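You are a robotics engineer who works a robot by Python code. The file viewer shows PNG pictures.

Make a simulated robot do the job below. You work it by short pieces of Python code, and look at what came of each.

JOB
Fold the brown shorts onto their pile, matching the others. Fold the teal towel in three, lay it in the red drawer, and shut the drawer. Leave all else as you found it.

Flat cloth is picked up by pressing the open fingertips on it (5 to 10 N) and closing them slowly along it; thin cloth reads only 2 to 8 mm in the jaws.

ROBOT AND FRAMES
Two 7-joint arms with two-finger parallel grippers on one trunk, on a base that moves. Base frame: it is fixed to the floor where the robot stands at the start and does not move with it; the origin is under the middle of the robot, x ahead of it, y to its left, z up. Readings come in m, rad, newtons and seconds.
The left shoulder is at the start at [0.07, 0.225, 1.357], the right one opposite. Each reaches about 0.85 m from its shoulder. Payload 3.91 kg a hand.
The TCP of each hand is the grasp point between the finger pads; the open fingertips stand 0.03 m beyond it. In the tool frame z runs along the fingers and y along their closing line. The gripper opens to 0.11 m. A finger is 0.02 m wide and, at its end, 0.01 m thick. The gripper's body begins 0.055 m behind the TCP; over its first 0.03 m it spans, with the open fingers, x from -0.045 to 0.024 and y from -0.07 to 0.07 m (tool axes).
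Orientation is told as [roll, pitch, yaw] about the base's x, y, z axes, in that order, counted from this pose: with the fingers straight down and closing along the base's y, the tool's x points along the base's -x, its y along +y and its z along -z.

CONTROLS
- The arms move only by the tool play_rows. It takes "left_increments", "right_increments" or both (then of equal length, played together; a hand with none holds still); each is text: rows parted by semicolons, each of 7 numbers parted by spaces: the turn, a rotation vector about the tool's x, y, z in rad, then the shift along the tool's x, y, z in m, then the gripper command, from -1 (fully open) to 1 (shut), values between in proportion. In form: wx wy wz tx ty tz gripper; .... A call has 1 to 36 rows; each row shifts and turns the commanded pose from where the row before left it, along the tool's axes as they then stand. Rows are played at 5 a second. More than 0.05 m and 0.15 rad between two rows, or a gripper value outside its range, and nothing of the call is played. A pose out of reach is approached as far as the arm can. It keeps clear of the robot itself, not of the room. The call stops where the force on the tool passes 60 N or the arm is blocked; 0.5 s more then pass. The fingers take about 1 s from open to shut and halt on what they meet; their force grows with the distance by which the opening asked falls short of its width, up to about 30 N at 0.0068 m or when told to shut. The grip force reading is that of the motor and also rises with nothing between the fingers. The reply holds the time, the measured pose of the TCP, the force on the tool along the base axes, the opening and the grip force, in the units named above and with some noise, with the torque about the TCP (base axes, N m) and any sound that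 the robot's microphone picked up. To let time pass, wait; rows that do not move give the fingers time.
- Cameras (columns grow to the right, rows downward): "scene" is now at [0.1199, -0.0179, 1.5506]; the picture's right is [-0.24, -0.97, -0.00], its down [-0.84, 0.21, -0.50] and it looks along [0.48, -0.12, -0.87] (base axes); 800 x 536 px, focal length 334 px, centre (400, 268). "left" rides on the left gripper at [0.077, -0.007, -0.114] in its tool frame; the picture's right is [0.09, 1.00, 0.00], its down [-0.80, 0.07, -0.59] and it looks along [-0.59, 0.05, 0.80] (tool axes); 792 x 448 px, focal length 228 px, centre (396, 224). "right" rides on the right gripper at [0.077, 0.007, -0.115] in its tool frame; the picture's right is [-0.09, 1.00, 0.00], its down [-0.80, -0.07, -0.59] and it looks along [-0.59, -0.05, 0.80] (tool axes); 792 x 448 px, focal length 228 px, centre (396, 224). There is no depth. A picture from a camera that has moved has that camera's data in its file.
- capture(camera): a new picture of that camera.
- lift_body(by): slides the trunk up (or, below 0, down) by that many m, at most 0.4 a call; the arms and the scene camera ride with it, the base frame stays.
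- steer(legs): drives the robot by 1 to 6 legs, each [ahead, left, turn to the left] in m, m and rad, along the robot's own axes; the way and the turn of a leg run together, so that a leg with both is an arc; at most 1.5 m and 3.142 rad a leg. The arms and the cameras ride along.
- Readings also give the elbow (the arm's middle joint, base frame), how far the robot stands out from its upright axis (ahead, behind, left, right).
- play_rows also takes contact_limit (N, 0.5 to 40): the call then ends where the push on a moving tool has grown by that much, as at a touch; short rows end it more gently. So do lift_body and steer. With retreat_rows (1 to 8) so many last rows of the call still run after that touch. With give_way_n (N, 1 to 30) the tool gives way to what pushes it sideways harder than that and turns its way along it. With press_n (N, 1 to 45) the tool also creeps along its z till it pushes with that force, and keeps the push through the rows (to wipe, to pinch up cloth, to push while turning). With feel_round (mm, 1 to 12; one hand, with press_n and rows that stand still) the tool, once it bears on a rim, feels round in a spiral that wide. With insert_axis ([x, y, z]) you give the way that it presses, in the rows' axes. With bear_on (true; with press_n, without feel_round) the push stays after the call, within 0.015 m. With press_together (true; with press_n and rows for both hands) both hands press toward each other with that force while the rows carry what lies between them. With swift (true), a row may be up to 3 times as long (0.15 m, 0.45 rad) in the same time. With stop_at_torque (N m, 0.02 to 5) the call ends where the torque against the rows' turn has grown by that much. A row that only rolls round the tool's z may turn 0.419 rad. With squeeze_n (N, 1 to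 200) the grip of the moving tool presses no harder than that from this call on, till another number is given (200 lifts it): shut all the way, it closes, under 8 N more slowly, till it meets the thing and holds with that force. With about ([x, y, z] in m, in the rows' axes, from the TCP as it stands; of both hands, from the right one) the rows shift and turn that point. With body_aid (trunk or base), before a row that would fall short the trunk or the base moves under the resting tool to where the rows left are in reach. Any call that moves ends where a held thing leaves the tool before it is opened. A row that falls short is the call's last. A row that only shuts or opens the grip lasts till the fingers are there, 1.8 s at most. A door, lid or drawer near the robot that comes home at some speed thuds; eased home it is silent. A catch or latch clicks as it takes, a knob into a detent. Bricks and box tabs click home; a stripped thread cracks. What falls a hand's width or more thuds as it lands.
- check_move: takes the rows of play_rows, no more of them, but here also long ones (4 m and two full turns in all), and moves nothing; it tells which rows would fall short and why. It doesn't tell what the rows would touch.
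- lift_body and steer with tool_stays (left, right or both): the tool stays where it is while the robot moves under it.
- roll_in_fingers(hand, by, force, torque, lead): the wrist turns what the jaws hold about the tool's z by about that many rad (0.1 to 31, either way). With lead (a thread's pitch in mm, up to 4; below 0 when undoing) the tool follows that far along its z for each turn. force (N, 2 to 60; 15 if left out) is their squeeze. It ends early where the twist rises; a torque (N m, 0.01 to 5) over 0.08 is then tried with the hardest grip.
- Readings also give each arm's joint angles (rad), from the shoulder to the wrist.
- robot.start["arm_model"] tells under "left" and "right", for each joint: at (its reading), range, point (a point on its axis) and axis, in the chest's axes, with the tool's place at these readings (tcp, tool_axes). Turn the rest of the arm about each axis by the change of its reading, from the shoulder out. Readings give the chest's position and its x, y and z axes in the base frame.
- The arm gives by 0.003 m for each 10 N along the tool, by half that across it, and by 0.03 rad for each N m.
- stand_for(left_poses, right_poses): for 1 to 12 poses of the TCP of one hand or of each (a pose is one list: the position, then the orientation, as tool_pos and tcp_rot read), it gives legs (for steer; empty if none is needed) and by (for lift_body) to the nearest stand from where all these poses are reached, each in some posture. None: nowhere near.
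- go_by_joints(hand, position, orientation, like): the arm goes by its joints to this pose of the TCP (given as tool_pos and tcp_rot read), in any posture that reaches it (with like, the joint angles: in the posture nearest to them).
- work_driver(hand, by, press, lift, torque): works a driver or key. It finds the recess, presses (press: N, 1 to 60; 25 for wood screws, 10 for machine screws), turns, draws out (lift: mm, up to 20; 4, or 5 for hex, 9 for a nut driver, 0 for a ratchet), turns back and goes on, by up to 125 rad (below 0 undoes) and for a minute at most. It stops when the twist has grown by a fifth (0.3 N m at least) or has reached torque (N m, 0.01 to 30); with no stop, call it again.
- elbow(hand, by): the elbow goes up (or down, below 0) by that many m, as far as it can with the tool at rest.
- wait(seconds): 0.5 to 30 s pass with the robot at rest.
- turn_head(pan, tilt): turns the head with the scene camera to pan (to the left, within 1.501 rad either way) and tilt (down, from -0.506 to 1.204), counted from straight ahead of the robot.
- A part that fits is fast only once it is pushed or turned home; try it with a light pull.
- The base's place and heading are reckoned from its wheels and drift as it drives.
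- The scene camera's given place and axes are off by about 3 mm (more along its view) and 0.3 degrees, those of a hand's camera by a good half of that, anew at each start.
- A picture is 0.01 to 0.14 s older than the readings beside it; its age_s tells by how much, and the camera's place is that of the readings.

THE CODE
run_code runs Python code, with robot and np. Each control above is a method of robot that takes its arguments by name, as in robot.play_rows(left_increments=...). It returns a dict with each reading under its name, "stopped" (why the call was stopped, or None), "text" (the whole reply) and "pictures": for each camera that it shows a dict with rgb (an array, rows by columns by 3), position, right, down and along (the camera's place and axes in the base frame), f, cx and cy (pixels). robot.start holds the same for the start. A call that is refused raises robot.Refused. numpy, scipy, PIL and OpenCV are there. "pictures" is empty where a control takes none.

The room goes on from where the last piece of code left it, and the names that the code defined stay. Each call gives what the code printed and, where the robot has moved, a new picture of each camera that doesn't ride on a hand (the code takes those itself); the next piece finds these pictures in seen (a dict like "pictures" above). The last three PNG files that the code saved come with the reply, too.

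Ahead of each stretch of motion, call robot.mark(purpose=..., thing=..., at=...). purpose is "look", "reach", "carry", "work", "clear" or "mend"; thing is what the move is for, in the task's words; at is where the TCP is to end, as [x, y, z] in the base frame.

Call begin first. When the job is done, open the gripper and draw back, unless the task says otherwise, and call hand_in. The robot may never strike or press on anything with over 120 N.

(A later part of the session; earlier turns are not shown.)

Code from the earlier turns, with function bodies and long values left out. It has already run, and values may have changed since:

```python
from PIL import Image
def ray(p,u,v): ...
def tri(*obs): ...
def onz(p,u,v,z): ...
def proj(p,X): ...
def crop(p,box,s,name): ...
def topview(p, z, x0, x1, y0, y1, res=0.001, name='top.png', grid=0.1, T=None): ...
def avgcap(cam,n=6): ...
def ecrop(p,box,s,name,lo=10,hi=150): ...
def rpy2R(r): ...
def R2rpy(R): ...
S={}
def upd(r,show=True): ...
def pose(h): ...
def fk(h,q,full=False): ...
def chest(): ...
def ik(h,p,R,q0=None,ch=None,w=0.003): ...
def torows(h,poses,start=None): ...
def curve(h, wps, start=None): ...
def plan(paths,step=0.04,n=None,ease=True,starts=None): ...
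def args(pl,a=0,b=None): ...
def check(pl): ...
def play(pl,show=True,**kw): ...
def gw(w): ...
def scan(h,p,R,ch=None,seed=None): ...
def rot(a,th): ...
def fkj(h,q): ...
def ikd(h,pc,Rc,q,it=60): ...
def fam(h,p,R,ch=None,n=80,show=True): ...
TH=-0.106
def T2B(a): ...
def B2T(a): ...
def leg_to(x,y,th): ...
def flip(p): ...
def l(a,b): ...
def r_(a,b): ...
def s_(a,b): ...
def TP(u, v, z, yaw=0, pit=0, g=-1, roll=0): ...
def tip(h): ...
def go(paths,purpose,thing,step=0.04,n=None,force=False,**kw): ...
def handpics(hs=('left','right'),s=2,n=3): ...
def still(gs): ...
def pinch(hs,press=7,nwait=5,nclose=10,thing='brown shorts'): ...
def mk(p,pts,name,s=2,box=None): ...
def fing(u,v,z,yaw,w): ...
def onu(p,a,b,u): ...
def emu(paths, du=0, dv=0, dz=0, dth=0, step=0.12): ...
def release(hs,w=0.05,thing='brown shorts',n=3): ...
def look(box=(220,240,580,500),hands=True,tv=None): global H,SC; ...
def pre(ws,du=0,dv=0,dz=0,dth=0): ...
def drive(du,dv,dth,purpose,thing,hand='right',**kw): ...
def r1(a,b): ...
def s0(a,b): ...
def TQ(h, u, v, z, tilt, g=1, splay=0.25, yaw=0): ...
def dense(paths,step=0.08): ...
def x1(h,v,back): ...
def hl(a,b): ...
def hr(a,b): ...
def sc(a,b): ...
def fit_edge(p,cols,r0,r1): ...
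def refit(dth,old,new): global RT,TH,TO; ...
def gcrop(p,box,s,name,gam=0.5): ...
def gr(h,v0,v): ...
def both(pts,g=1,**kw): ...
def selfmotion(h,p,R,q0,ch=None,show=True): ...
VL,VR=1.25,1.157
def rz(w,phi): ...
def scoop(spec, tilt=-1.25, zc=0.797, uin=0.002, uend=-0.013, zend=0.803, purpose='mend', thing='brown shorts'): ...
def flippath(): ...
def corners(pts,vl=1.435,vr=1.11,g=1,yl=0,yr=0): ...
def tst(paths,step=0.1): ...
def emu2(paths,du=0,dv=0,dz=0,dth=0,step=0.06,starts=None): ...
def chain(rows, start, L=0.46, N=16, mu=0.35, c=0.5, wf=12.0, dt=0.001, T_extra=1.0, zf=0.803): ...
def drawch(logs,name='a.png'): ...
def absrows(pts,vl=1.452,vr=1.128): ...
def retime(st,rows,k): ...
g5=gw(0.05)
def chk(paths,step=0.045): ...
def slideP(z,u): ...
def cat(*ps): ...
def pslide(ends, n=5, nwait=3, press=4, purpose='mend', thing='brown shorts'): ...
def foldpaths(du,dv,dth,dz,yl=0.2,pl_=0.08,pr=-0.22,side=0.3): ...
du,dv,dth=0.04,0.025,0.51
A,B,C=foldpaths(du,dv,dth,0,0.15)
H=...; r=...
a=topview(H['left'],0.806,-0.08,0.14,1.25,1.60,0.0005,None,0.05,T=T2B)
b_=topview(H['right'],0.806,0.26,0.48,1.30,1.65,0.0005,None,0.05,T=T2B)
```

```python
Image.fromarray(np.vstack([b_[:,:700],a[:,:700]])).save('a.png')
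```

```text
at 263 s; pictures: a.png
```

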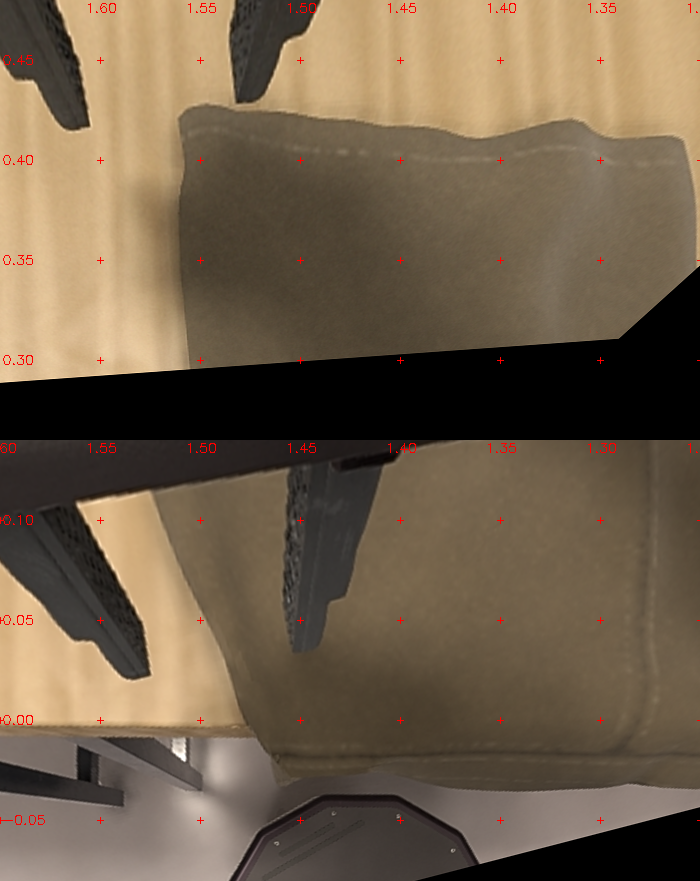

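```python
r=go({'left':[TP(0.016,1.474,0.812,0.15,0.08,g5)],'right':[TP(0.385,1.551,0.813,0.15,-0.22,g5)]},'reach','brown shorts',step=0.02,show=False)
if r and not r['stopped']:
    r=pinch(['left','right'],press=6.5)
    H=handpics(s=1.0)
```

```text
CHECK 5 rows: every row is in reach
t 275.3 stopped None
  left [0.7401, 1.005, 0.8331] [-0.005, 0.079, 0.021] F [-0.4, -1.0, 6.3] w 0.0067 gf 10.8 q [1.445, 0.232, -1.988, 1.834, -1.192, -0.161, 2.787] elb [0.677, 1.256, 1.21]
  right [1.1103, 1.0368, 0.8336] [0.002, -0.218, 0.023] F [-1.7, -1.5, 6.5] w 0.0029 gf 30.6 q [0.792, -0.148, -0.298, 0.716, 0.119, -1.339, 0.576] elb [0.786, 0.812, 1.061]
  ["left joints allow a turn about the tool's z of: [6.109, -0.349]", "right joints allow a turn about the tool's z of: [1.222, -4.712]"]
left tip [0.016  1.4728 0.8032]
right tip [0.3879 1.5526 0.8043]
at 275 s; pictures: scene, left.png, right.png
```

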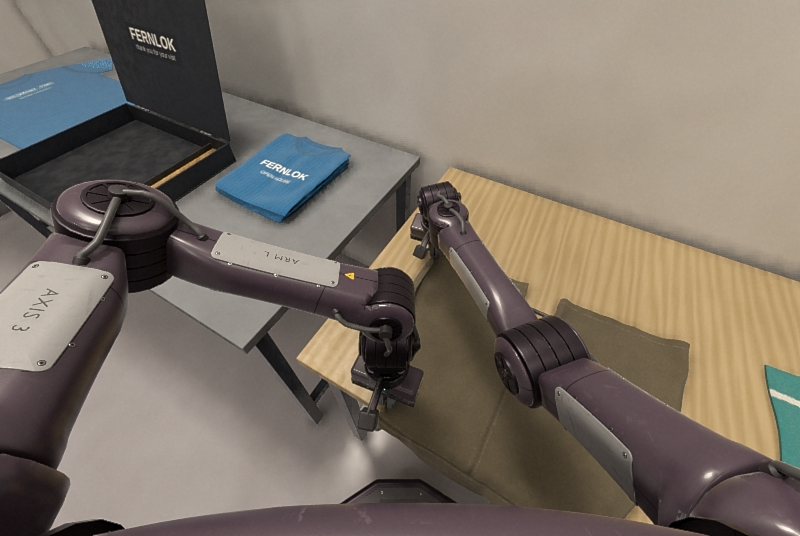

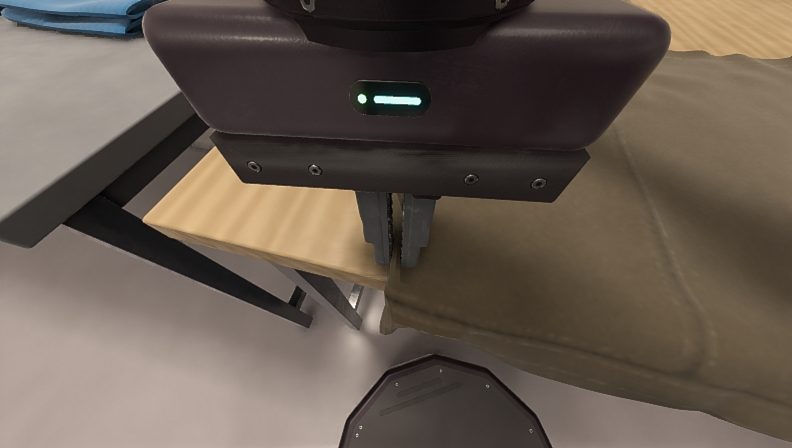

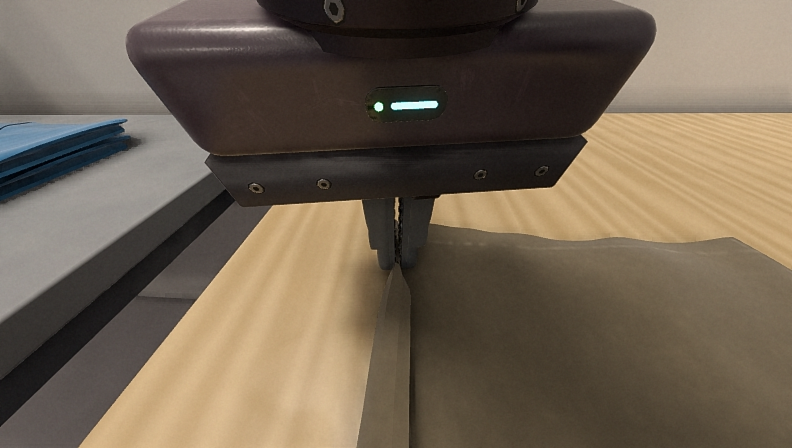

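```python
r=go({'left':[TP(0.016,1.470,0.83,0.15,0.08,1),TP(0.016,1.44,0.885,0.15,0.08,1)],'right':[TP(0.386,1.535,0.88,0.15,-0.22,1),TP(0.385,1.42,1.00,0.15,-0.22,1)]},'work','brown shorts',step=0.035)
H=handpics(s=1.0)
print(tip('left'),tip('right'))
```

```text
CHECK 9 rows: every row is in reach
t 277.9 stopped None
  left [0.736, 0.9728, 0.9121] [0.003, 0.082, 0.021] F [0.1, 0.4, 0.5] w 0.0035 gf 30.1 q [1.642, 0.148, -1.908, 1.967, -1.258, 0.019, 2.997] elb [0.692, 1.234, 1.271]
  right [1.0892, 0.904, 1.025] [0.0, -0.218, 0.023] F [-0.1, -0.6, -3.0] w 0.0029 gf 29.7 q [0.627, -0.021, -0.031, 1.555, -0.211, -1.984, 0.592] elb [0.772, 0.76, 1.024]
  ["left joints allow a turn about the tool's z of: [5.236, 0.0]", "right joints allow a turn about the tool's z of: [2.967, 0.0]"]
[0.01586058 1.44054969 0.88220094] [0.38377809 1.41809867 0.99571004]
at 278 s; pictures: scene, left.png, right.png
```

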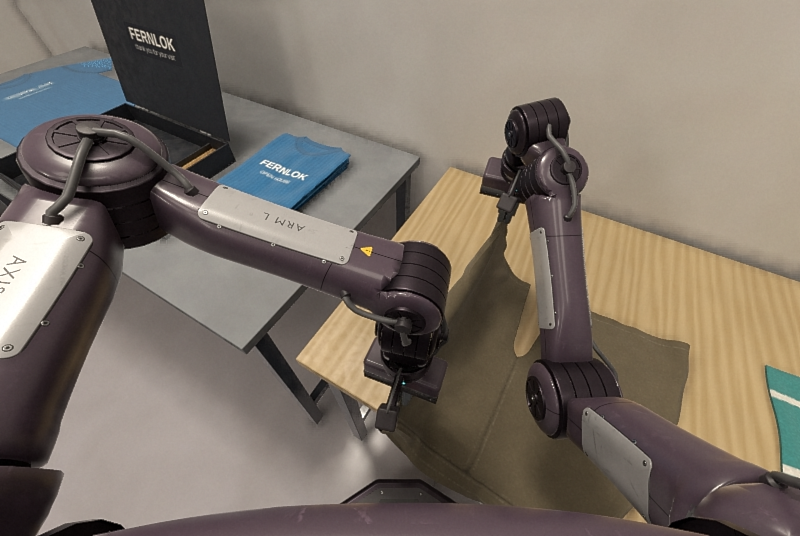

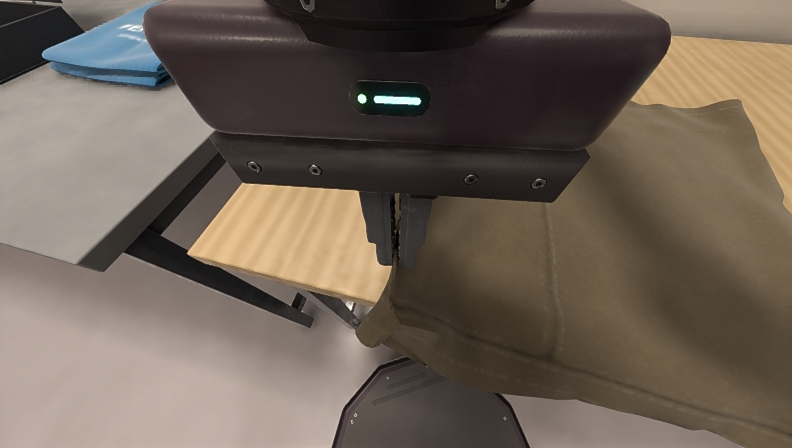

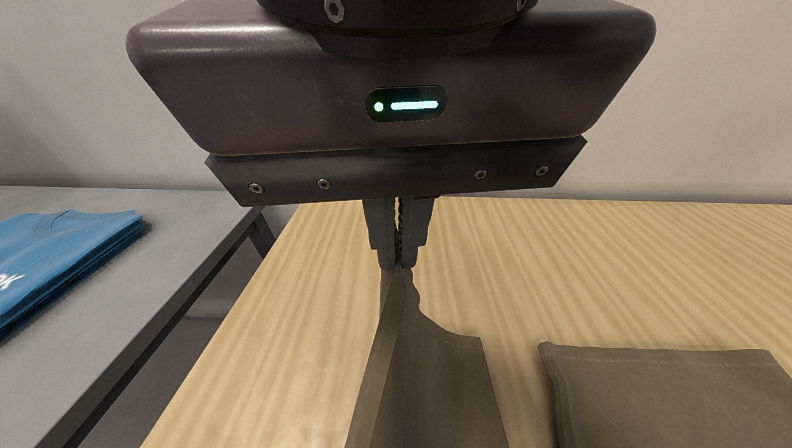

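```python
r=drive(0.0,-0.275,0.0,'work','brown shorts')
SC=avgcap('scene',4)
topview(SC,0.805,-0.12,0.58,0.85,1.55,0.0007,'a.png',T=T2B)
H=handpics(s=1.0)
print(tip('left'),tip('right'))
```

```text
t 280.8 stopped None
  left [0.6986, 0.6983, 0.9116] [0.004, 0.082, 0.017] F [1.0, 0.1, -0.7] w 0.0035 gf 30.0 q [1.642, 0.148, -1.908, 1.965, -1.258, 0.019, 2.997] elb [0.656, 0.96, 1.27]
  right [1.0517, 0.6287, 1.0246] [0.0, -0.218, 0.019] F [-1.7, -1.3, -1.6] w 0.0029 gf 30.1 q [0.625, -0.021, -0.031, 1.553, -0.211, -1.983, 0.592] elb [0.734, 0.485, 1.024]
base [-0.255  1.017  0.   ] 0.514
[0.01338579 1.16356405 0.88170104] [0.38131419 1.14024166 0.99531004]
at 281 s; pictures: scene, a.png, left.png, right.png
```

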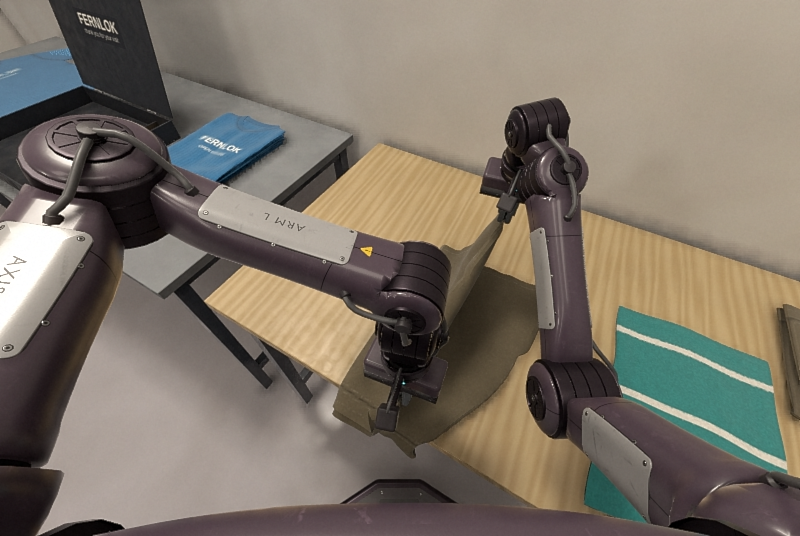

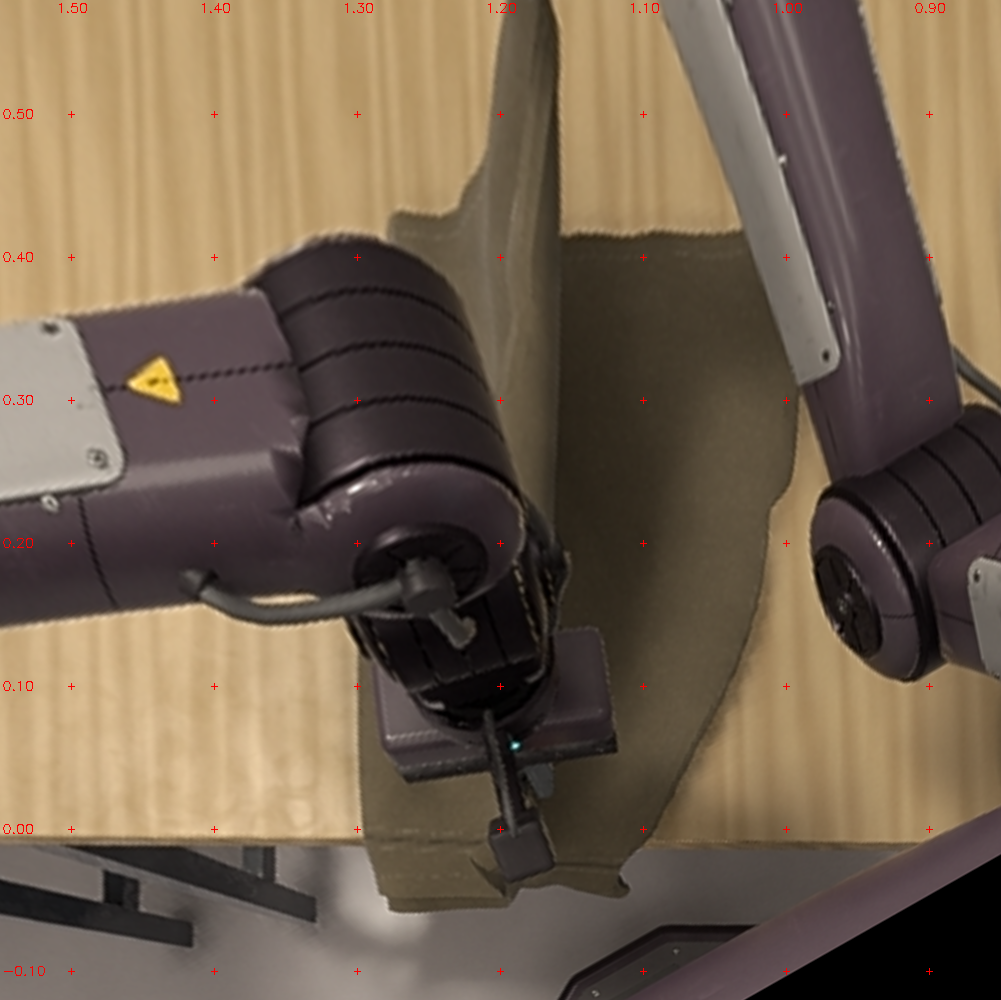

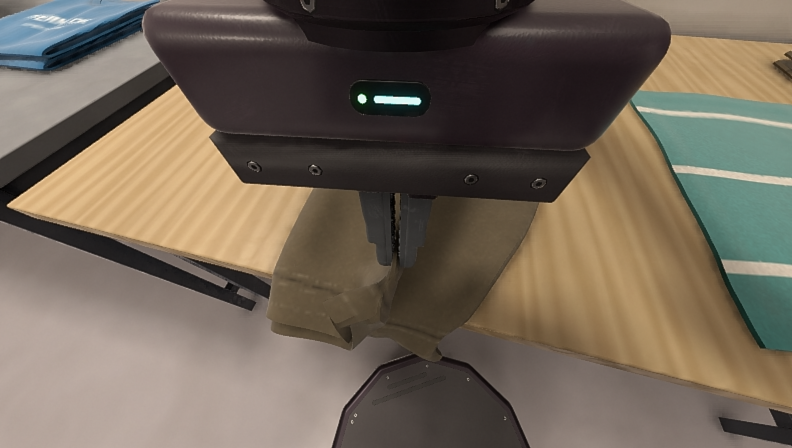

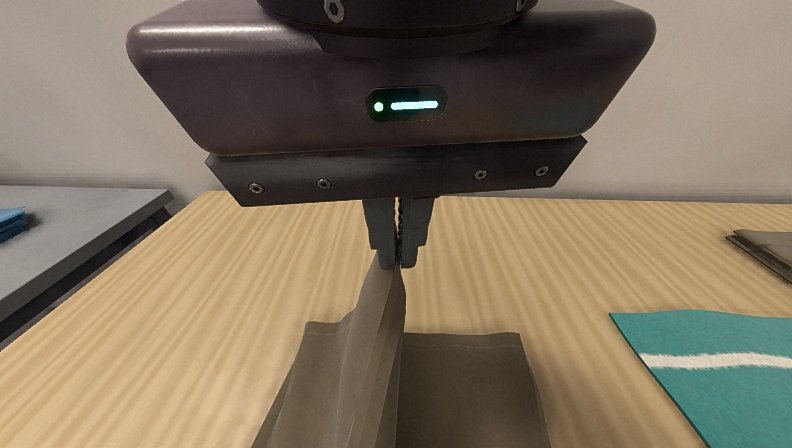

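```python
for rl in [0.45,0.3,0.0]:
    P={'left':[TP(0.015,1.135,0.858,0.15,0.08,1,rl*0.5),TP(0.016,1.116,0.828,0.1,0.08,1,rl)],'right':[TP(0.383,1.07,0.915,0.1,-0.22,1,rl*0.5),TP(0.386,1.028,0.832,0.05,-0.22,1,rl)]}
    n_,tx=chk(P);print(rl,tx)
    if 'every row' in tx: RL=rl;break
r=go(P,'work','brown shorts',step=0.03)
SC=avgcap('scene',4)
topview(SC,0.81,-0.12,0.58,0.85,1.55,0.0007,'a.png',T=T2B)
H=handpics(s=1.0)
print(tip('left'),tip('right'))
```

```text
0.45 left hand would fall short: row 3, 4, 5, 6 (row 3: joint 5, 7 at its end (1 is at the shoulder); short by 0.012 m and 0.07 rad; the last pose is in reach with the trunk moved by 0.1 m; with body_aid the robot looks for a place from which the rows are in reach)
right hand would fall short: row 4, 5, 6, 7 (row 4: the arm would meet the robot's body; short by 0.006 m and 0.017 rad; another posture of the arm reaches the last pose; with body_aid the robot looks for a place from which the rows are in reach)
0.3 left hand would fall short: row 4, 6 (row 4: joint 5, 7 at its end (1 is at the shoulder); short by 0.015 m and 0.052 rad; the last pose is in reach with the trunk moved by 0.05 m; with body_aid the robot looks for a place from which the rows are in reach)
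0.0 every row is in reach
CHECK 9 rows: every row is in reach
t 283.8 stopped None
  left [0.6951, 0.6515, 0.8581] [-0.005, 0.084, -0.023] F [-0.1, 0.0, 0.2] w 0.0032 gf 30.5 q [1.513, -0.019, -1.976, 1.806, -1.199, -0.068, 2.971] elb [0.674, 0.914, 1.231]
  right [1.0426, 0.5187, 0.8606] [0.004, -0.223, -0.078] F [0.9, -0.2, -0.8] w 0.0029 gf 29.9 q [0.267, 0.094, 0.119, 1.566, -0.204, -1.627, 0.536] elb [0.661, 0.415, 0.973]
  ["left joints allow a turn about the tool's z of: [3.316, 0.0]", "right joints allow a turn about the tool's z of: [3.84, -4.538]"]
[0.01577927 1.11651983 0.82820615] [0.38636607 1.02947332 0.83134308]
at 284 s; pictures: scene, a.png, left.png, right.png
```

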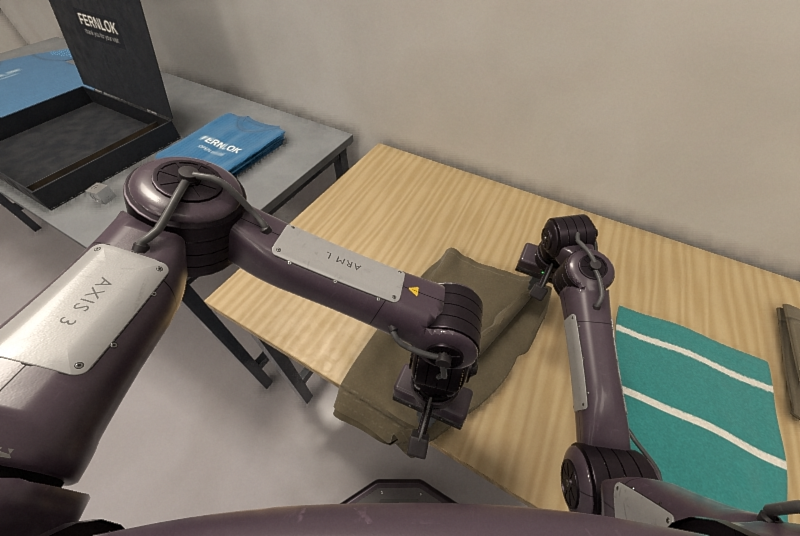

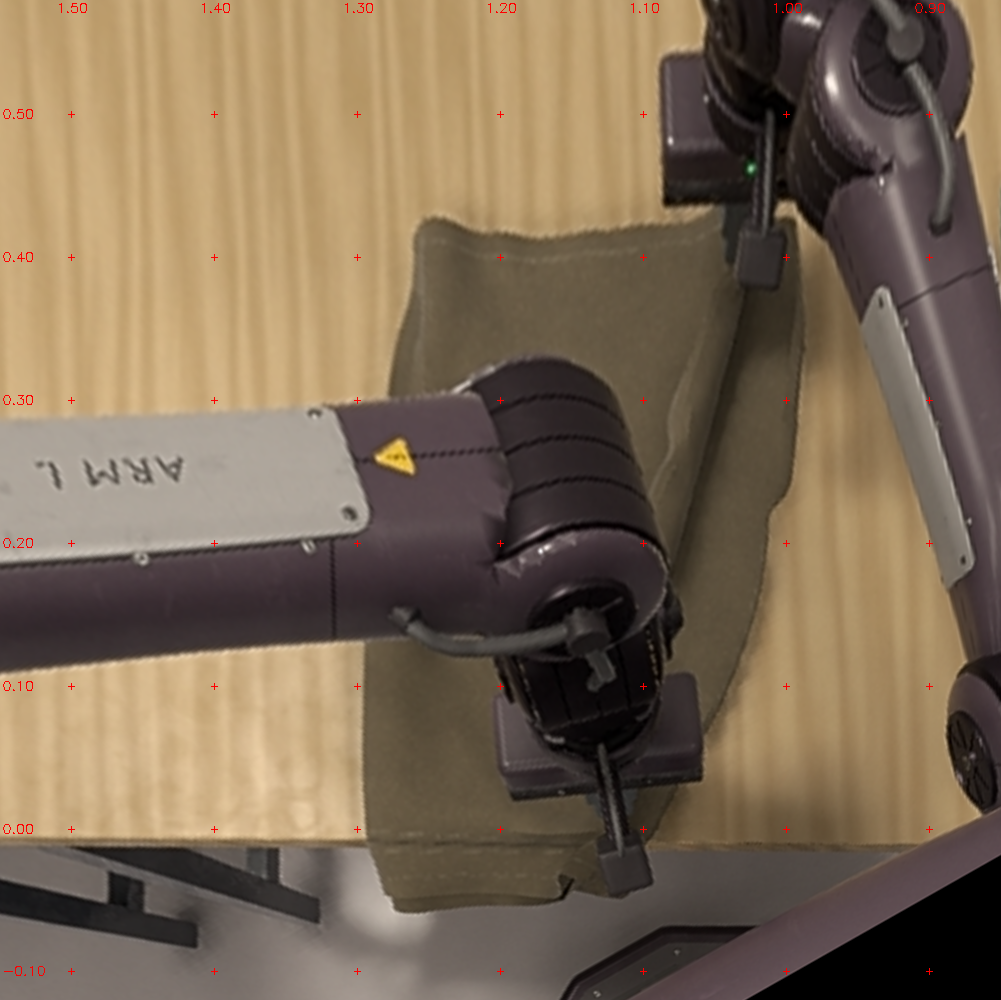

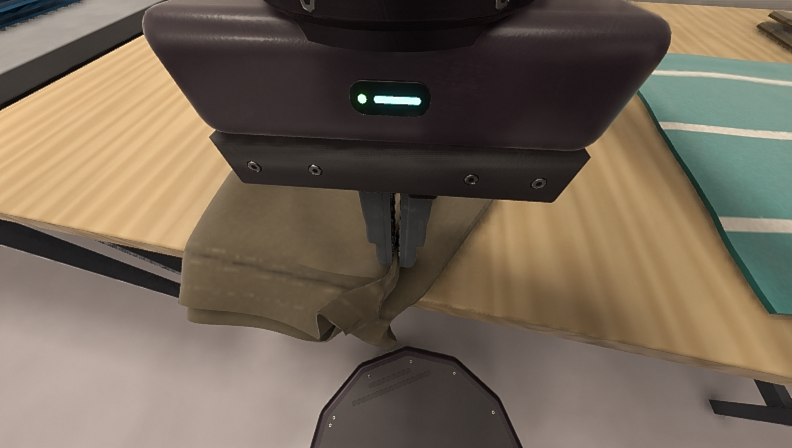

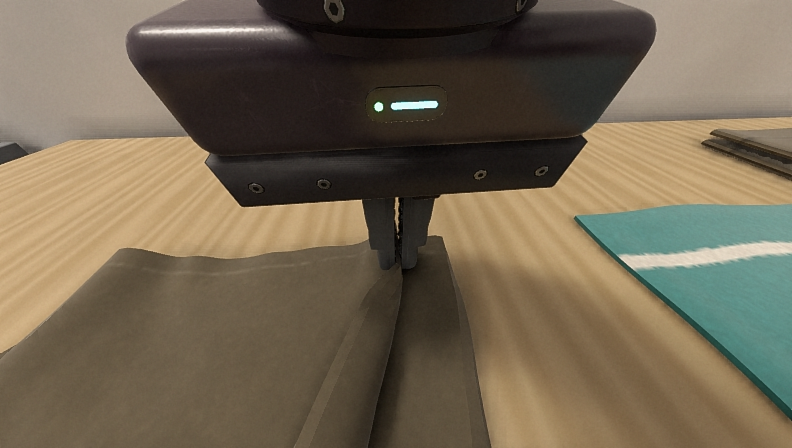

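```python
a=topview(H['left'],0.812,-0.08,0.12,1.02,1.34,0.0004,None,0.05,T=T2B)
b_=topview(H['right'],0.812,0.26,0.46,0.96,1.28,0.0004,None,0.05,T=T2B)
Image.fromarray(np.vstack([b_[:,:799],a[:,:799]])).save('a.png')
ecrop(H['left'],(160,180,520,380),4,'b.png',20,170)
```

```text
at 284 s; pictures: a.png, b.png
```

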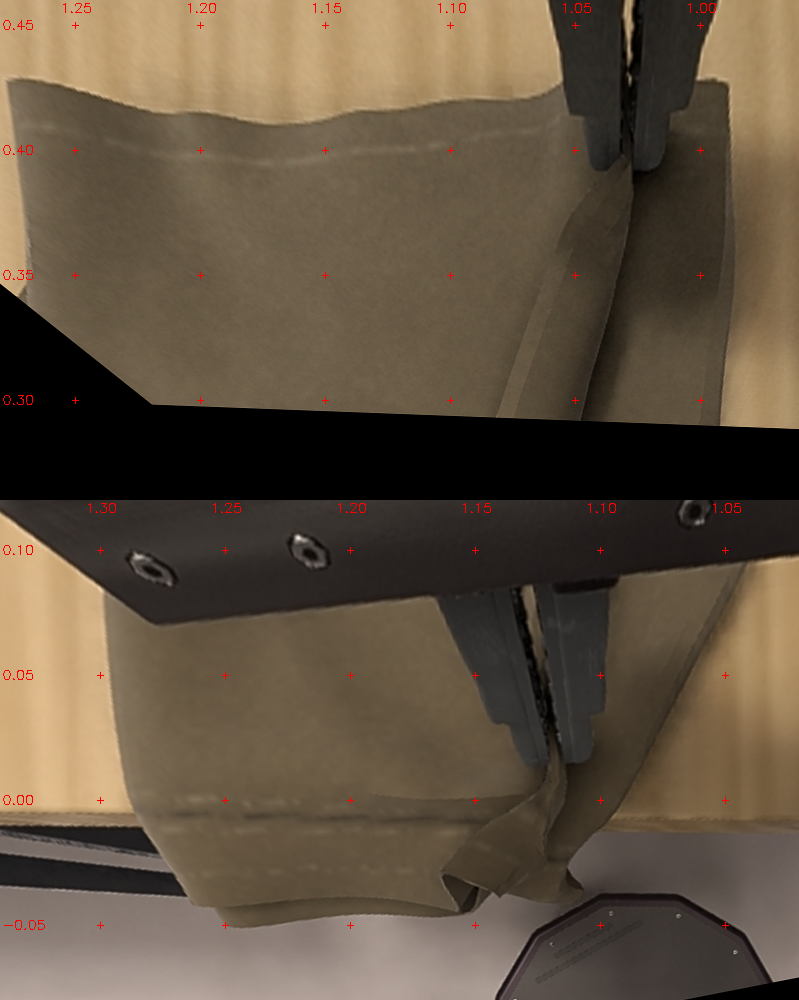

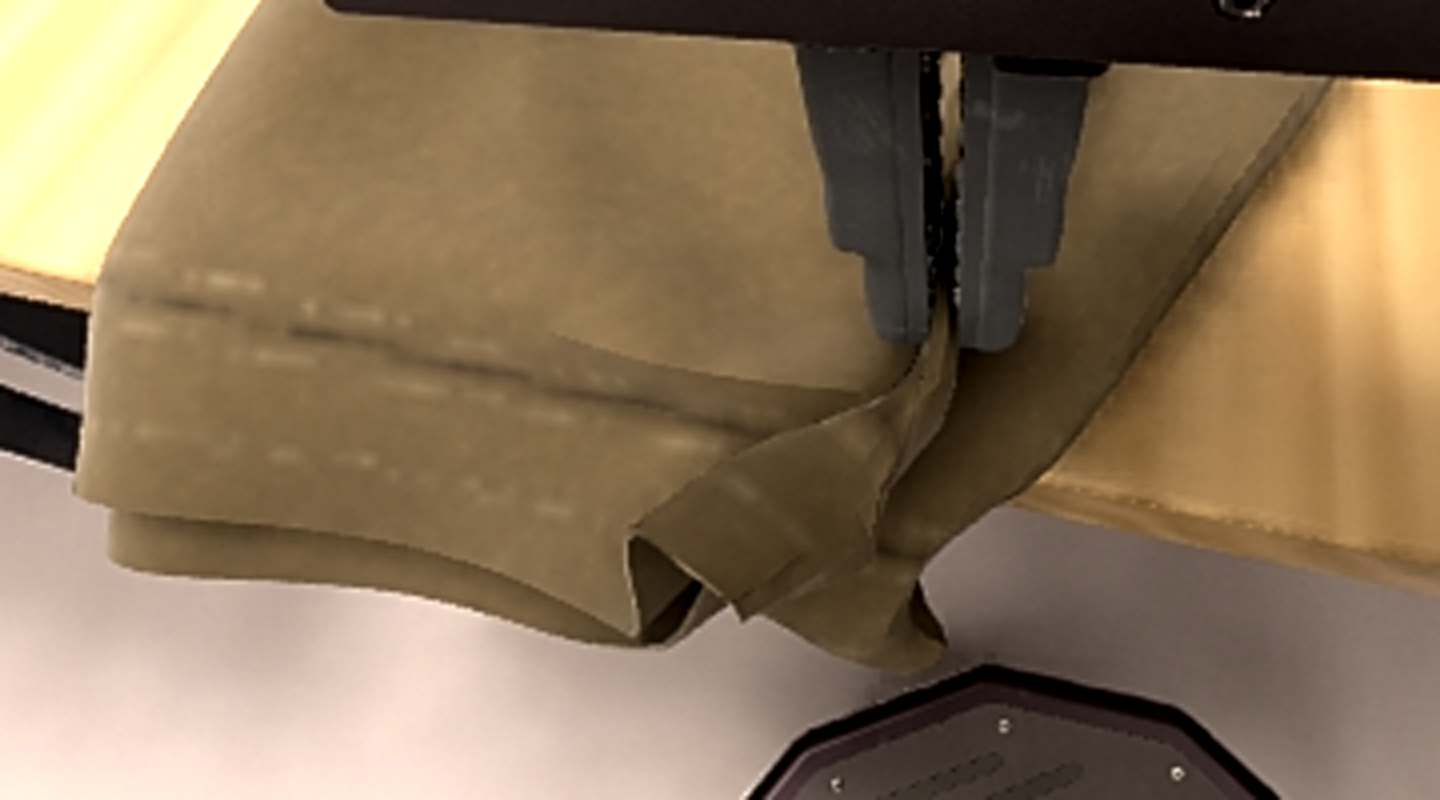

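```python
r=go({'left':[TP(0.010,1.101,0.822,0.1,0.08,1)],'right':[TP(0.384,1.013,0.823,0.05,-0.22,1)]},'work','brown shorts',step=0.01,show=False)
if r and not r['stopped']:
    release(['left','right'],0.03,n=3);g3=gw(0.03)
    r=go({'left':[TP(0.008,1.08,0.817,0.1,0.08,g3),TP(0.008,1.045,0.817,0.1,0.08,g3),TP(0.015,1.02,0.85,0.05,0.05,g3)],
          'right':[TP(0.384,0.995,0.818,0.05,-0.22,g3),TP(0.384,0.96,0.818,0.05,-0.22,g3),TP(0.38,0.94,0.86,0.05,-0.22,g3)]},'clear','brown shorts',step=0.02)
    SC=avgcap('scene',4)
    topview(SC,0.81,-0.12,0.58,0.85,1.55,0.0007,'a.png',T=T2B)
    H=handpics(s=1.0)
```

```text
CHECK 4 rows: every row is in reach
[('left', 0.0304), ('right', 0.0299)] None
CHECK 8 rows: every row is in reach
t 288.4 stopped None
  left [0.681, 0.5552, 0.8801] [0.005, 0.049, -0.077] F [-1.5, 0.2, 0.0] w 0.0304 gf 0.0 q [1.319, -0.267, -1.772, 1.634, -1.463, -0.206, 3.018] elb [0.68, 0.836, 1.181]
  right [1.0256, 0.4309, 0.8886] [-0.002, -0.222, -0.073] F [1.2, -1.7, -2.0] w 0.0299 gf 0.1 q [0.199, 0.054, 0.38, 1.735, -0.288, -1.721, 0.358] elb [0.64, 0.414, 0.966]
  ["left joints allow a turn about the tool's z of: [2.618, 0.0]", "right joints allow a turn about the tool's z of: [3.84, 0.0]"]
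at 288 s; pictures: scene, a.png, left.png, right.png
```

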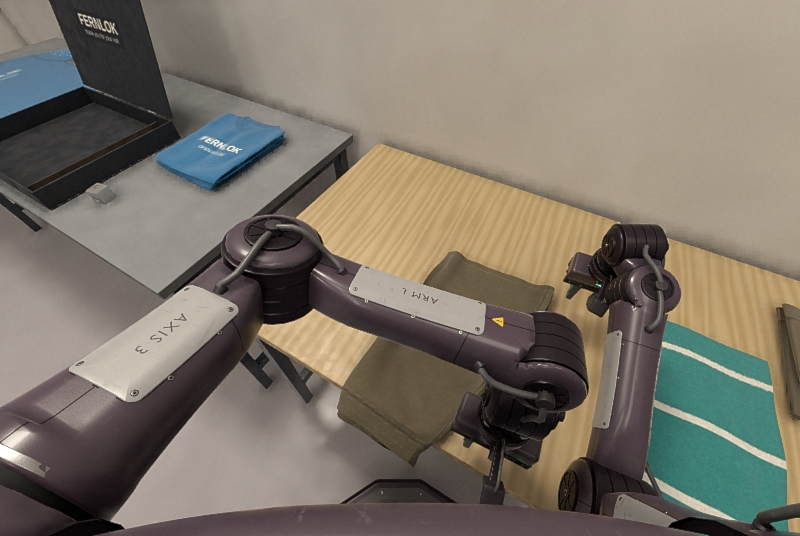

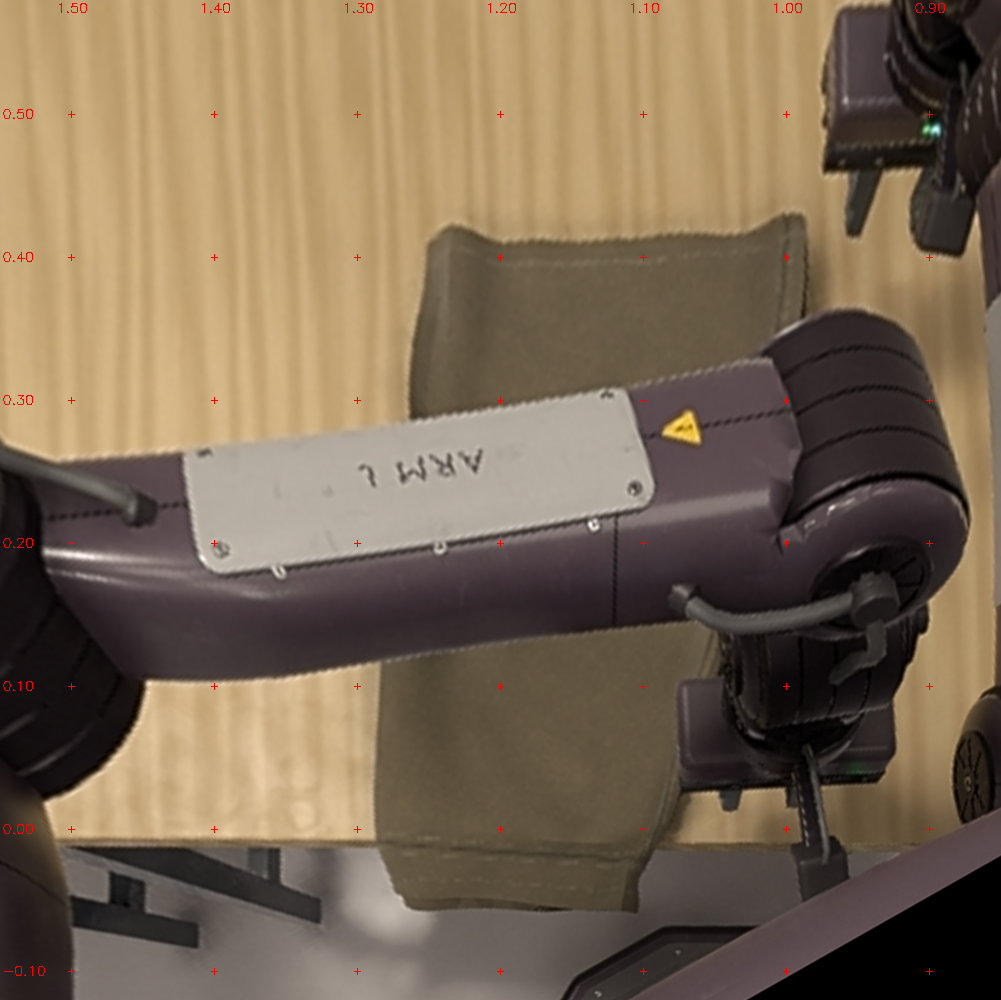

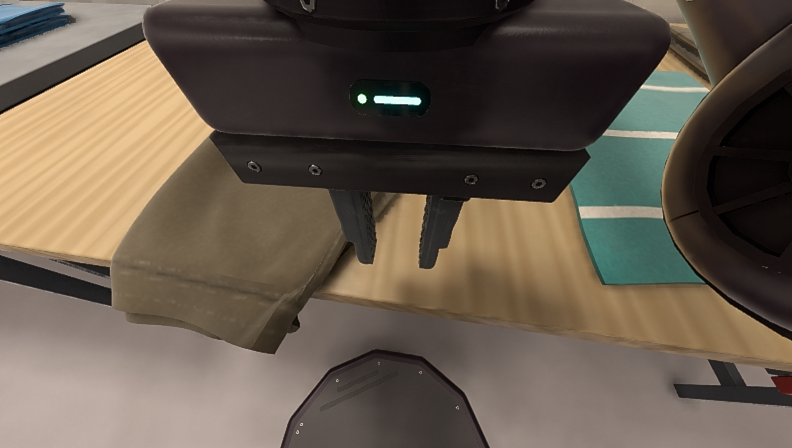

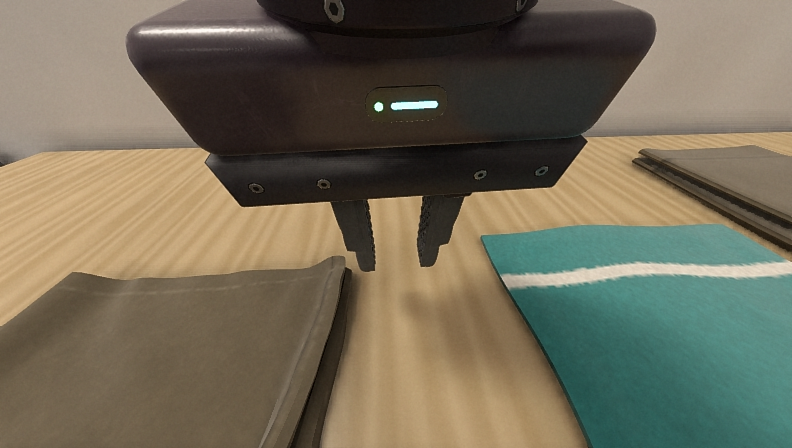

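```python
def basepos():
    x,y,h=S['robot x, y, heading'];b=B2T([x,y,0]);return b[0],b[1],h-TH
def atbase(P,u,v,th=0,dz=0):
    b=basepos();return {h:pre(ws,u-b[0],v-b[1],dz,th-b[2]) for h,ws in P.items()}
print(basepos(),VL,VR)
VL,VR=1.252,1.125
gO=gw(0.108)
def crossP(ub,fw,dz=0,sp=0.25,tend=0.45,ztop=1.03,utop=-0.03,ttop=-0.4):
    A=atbase(both([(-0.07,0.83,-0.8),(-0.07,0.797,-1.25)],g=gO,splay=sp),ub,1.19,0,dz)
    B=atbase(both([(0.002,0.797,-1.25),(-0.013,0.803,-1.25),(-0.03,0.90,-0.9),(utop,ztop,ttop)],splay=sp),ub,1.19,0,dz)
    C=atbase(both([(utop+fw+0.06,ztop-0.04,0.1),(0.27,0.91,0.35),(0.31,0.835,tend),(0.37,0.83,tend-0.1)],splay=sp),ub+fw,1.19,0,dz)
    return A,B,C
for a_ in [(-0.45,0.17,0),(-0.45,0.17,0.1),(-0.5,0.22,0),(-0.5,0.22,0.1),(-0.5,0.22,0.18)]:
    print(a_,chk(cat(*crossP(*a_))));print()
```

```text
(np.float64(-0.25532589447162585), np.float64(1.0171141963973835), 0.5135000000000001) 1.25 1.157
(-0.45, 0.17, 0) (22, 'left hand would fall short: row 17, 18, 19, 20, 21, 22 (row 17: joint 6 at its end (1 is at the shoulder); short by 0.011 m and 0.14 rad; the last pose is in reach with the trunk moved by -0.2 m; with body_aid the robot looks for a place from which the rows are in reach)\nright hand would fall short: row 17, 18, 19, 20, 21, 22 (row 17: joint 6 at its end (1 is at the shoulder); short by 0.012 m and 0.157 rad; the last pose is in reach with the trunk moved by -0.2 m; with body_aid the robot looks for a place from which the rows are in reach)')

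(-0.45, 0.17, 0.1) (22, 'left hand would fall short: row 21, 22 (row 21: joint 3 at its end (1 is at the shoulder); short by 0.074 m and 0.07 rad; the last pose is in reach with the trunk moved by -0.3 m; with body_aid the robot looks for a place from which the rows are in reach)\nright hand would fall short: row 21, 22 (row 21: joint 3 at its end (1 is at the shoulder); short by 0.073 m and 0.07 rad; the last pose is in reach with the trunk moved by -0.3 m; with body_aid the robot looks for a place from which the rows are in reach)')

(-0.5, 0.22, 0) (21, 'left hand would fall short: row 20, 21 (row 20: joint 3 at its end (1 is at the shoulder); short by 0.049 m and 0.052 rad; the last pose is in reach with the trunk moved by -0.2 m; with body_aid the robot looks for a place from which the rows are in reach)\nright hand would fall short: row 20, 21 (row 20: joint 3 at its end (1 is at the shoulder); short by 0.048 m and 0.035 rad; the last pose is in reach with the trunk moved by -0.2 m; with body_aid the robot looks for a place from which the rows are in reach)')

(-0.5, 0.22, 0.1) (21, 'left hand would fall short: row 20, 21 (row 20: joint 3 at its end (1 is at the shoulder); short by 0.074 m and 0.07 rad; the last pose is in reach with the trunk moved by -0.3 m; with body_aid the robot looks for a place from which the rows are in reach)\nright hand would fall short: row 20, 21 (row 20: joint 3 at its end (1 is at the shoulder); short by 0.072 m and 0.07 rad; the last pose is in reach with the trunk moved by -0.3 m; with body_aid the robot looks for a place from which the rows are in reach)')

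(-0.5, 0.22, 0.18) (21, 'left hand would fall short: row 19, 20, 21 (row 19: joint 3 at its end (1 is at the shoulder); short by 0.026 m and 0.052 rad; the last pose is in reach with the trunk moved by -0.4 m; with body_aid the robot looks for a place from which the rows are in reach)\nright hand would fall short: row 19, 20, 21 (row 19: joint 3 at its end (1 is at the shoulder); short by 0.025 m and 0.052 rad; the last pose is in reach with the trunk moved by -0.4 m; with body_aid the robot looks for a place from which the rows are in reach)')
at 288 s; pictures: scene
```

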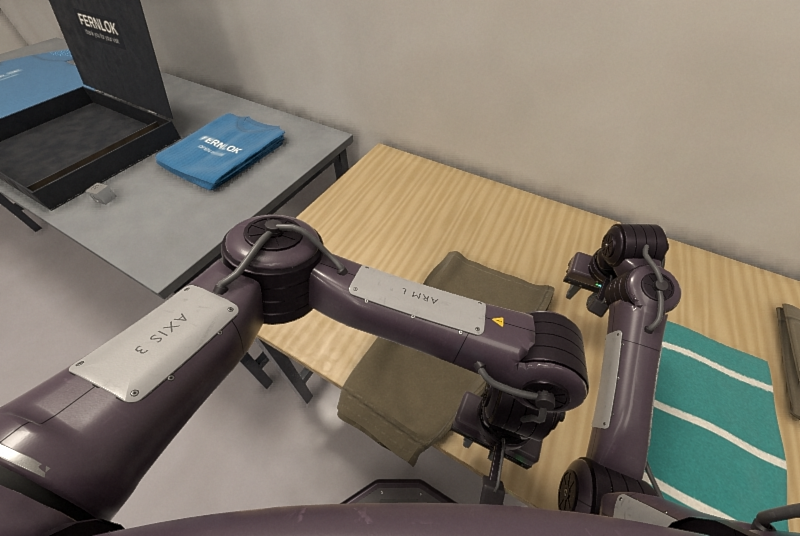

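```python
def crossP(ub,fw,dz=0,sp=0.25,tend=0.35,ztop=1.01,utop=-0.06,ttop=-0.45,uend=0.315):
    A=atbase(both([(-0.07,0.83,-0.8),(-0.07,0.797,-1.25)],g=gO,splay=sp),ub,1.19,0,dz)
    B=atbase(both([(0.002,0.797,-1.25),(-0.013,0.803,-1.25),(-0.035,0.90,-0.9),(utop,ztop,ttop)],splay=sp),ub,1.19,0,dz)
    C=atbase(both([(utop+fw+0.04,ztop-0.03,0.0),(uend-0.03,0.90,tend-0.1),(uend,0.835,tend),(uend+0.06,0.83,tend-0.15)],splay=sp),ub+fw,1.19,0,dz)
    return A,B,C
for a_ in [(-0.45,0.25,0),(-0.45,0.25,0.1),(-0.48,0.26,0),(-0.48,0.26,0.05),(-0.48,0.26,-0.05),(-0.42,0.25,0.1)]:
    print(a_,chk(cat(*crossP(*a_))));print()
```

```text
(-0.45, 0.25, 0) (20, 'left hand would fall short: row 16, 17, 18, 19, 20 (row 16: joint 6 at its end (1 is at the shoulder); short by 0.007 m and 0.105 rad; another posture of the arm reaches the last pose; with body_aid the robot looks for a place from which the rows are in reach)\nright hand would fall short: row 16, 17, 18, 19, 20 (row 16: joint 6 at its end (1 is at the shoulder); short by 0.007 m and 0.105 rad; another posture of the arm reaches the last pose; with body_aid the robot looks for a place from which the rows are in reach)')

(-0.45, 0.25, 0.1) (20, 'every row is in reach')

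(-0.48, 0.26, 0) (21, 'every row is in reach')

(-0.48, 0.26, 0.05) (21, 'every row is in reach')

(-0.48, 0.26, -0.05) (21, 'every row is in reach')

(-0.42, 0.25, 0.1) (20, "left hand would fall short: row 16, 17, 19, 20 (row 16: the arm would meet the robot's body; short by 0.015 m and 0.192 rad; another posture of the arm reaches the last pose; with body_aid the robot looks for a place from which the rows are in reach)")
at 288 s; pictures: scene
```

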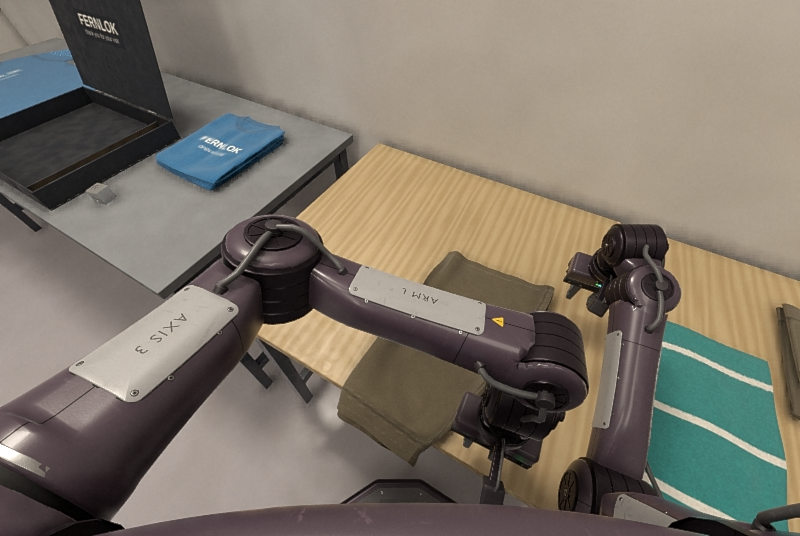

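```python
b=basepos()
r=drive(-0.485-b[0],1.19-b[1],-b[2],'reach','brown shorts')
SC=avgcap('scene',4)
topview(SC,0.81,-0.12,0.58,0.85,1.55,0.0007,'a.png',T=T2B)
print(tip('left'),tip('right'))
```

```text
t 291.0 stopped None
  left [0.4249, 0.6205, 0.8798] [0.005, 0.049, -0.604] F [-0.9, 0.9, -0.4] w 0.0304 gf 0.0 q [1.319, -0.267, -1.773, 1.634, -1.463, -0.206, 3.018] elb [0.565, 0.864, 1.181]
  right [0.6594, 0.3396, 0.8883] [0.002, -0.223, -0.602] F [0.2, -0.8, -1.6] w 0.0299 gf 0.0 q [0.197, 0.051, 0.386, 1.737, -0.29, -1.717, 0.354] elb [0.318, 0.52, 0.966]
base [-0.484  1.19   0.   ] -0.013
[-0.24709872  1.05289606  0.84983638] [0.02812889 0.80003338 0.85904291]
at 291 s; pictures: scene, a.png
```

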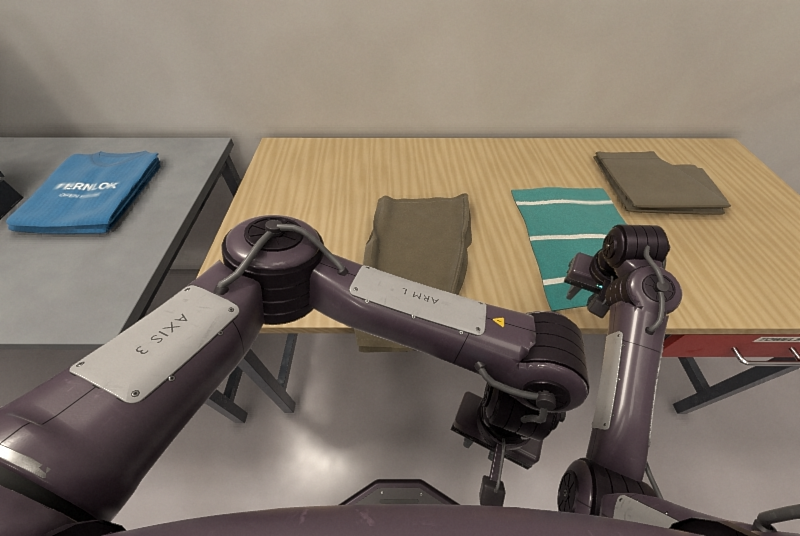

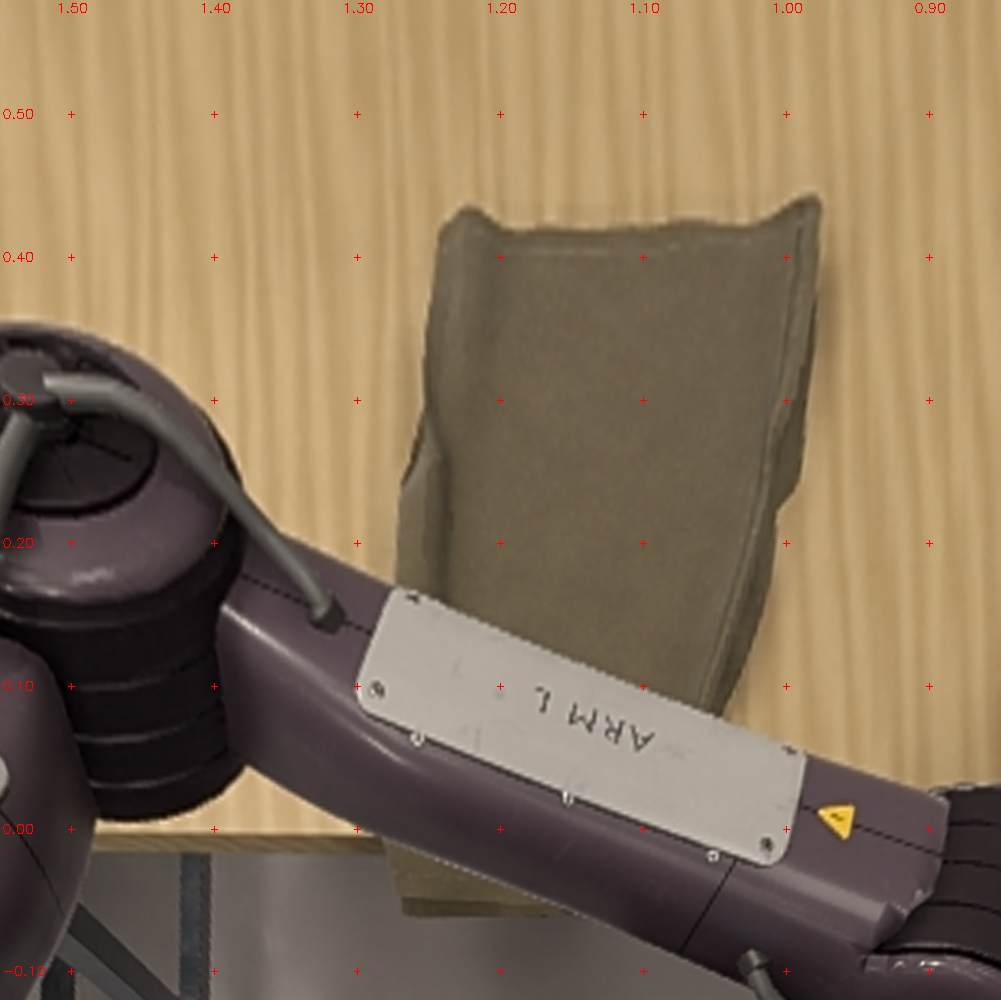

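```python
VL,VR=1.247,1.122
A={'left':[TQ('left',-0.16,1.20,0.83,-0.6,gw(0.07)),TQ('left',-0.11,VL,0.80,-1.15,gO),TQ('left',-0.085,VL,0.797,-1.25,gO)],
   'right':[TQ('right',-0.07,0.96,0.85,-0.6,gw(0.07),splay=0.1),TQ('right',-0.105,VR-0.03,0.80,-1.15,gO),TQ('right',-0.085,VR,0.797,-1.25,gO)]}
_,B,C=crossP(-0.484,0.26)
print(chk(cat(A,B,C)))
r=go(A,'reach','brown shorts',step=0.04)
SC=avgcap('scene',4)
topview(SC,0.81,-0.12,0.58,0.85,1.55,0.0007,'a.png',T=T2B)
H=handpics(s=1.5)
print(tip('left'),tip('right'))
E=fit_edge(SC,[220,260,300,520,560,600,640],318,345);print(E.round(4))
```

```text
(21, 'left hand would fall short: row 12, 13, 14, 15, 16, 17, 18, 19, 20, 21 (row 12: joint 3, 5 at its end (1 is at the shoulder); short by 0.021 m and 0.035 rad; another posture of the arm reaches the last pose; with body_aid the robot looks for a place from which the rows are in reach)')
CHECK 25 rows: every row is in reach
t 297.1 stopped None
  left [0.5832, 0.8052, 0.8058] [1.258, -0.08, -1.937] F [-1.1, 1.3, 1.0] w 0.1064 gf 0.0 q [1.173, 0.044, -2.562, 1.763, -1.244, -1.868, 2.208] elb [0.575, 0.964, 1.124]
  right [0.5653, 0.6652, 0.8051] [-1.258, -0.077, 1.677] F [1.0, -0.2, 1.3] w 0.1067 gf 0.0 q [-0.634, 0.208, -0.489, 1.869, 0.272, 0.065, -1.527] elb [0.078, 0.523, 1.007]
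  ["left joints allow a turn about the tool's z of: [1.222, -0.698]", "right joints allow a turn about the tool's z of: [1.745, -1.92]"]
[-0.08457677  1.24778982  0.79659791] [-0.08461279  1.12141723  0.79589574]
[[-6.2000e-03  1.5767e+00  8.0000e-01]
 [-9.9000e-03  1.4882e+00  8.0000e-01]
 [ 1.0000e-03  1.4027e+00  8.0000e-01]
 [-6.1000e-03  9.1700e-01  8.0000e-01]
 [-7.2000e-03  8.2880e-01  8.0000e-01]
 [-8.2000e-03  7.4060e-01  8.0000e-01]
 [-9.4000e-03  6.5250e-01  8.0000e-01]]
at 297 s; pictures: scene, a.png, left.png, right.png
```

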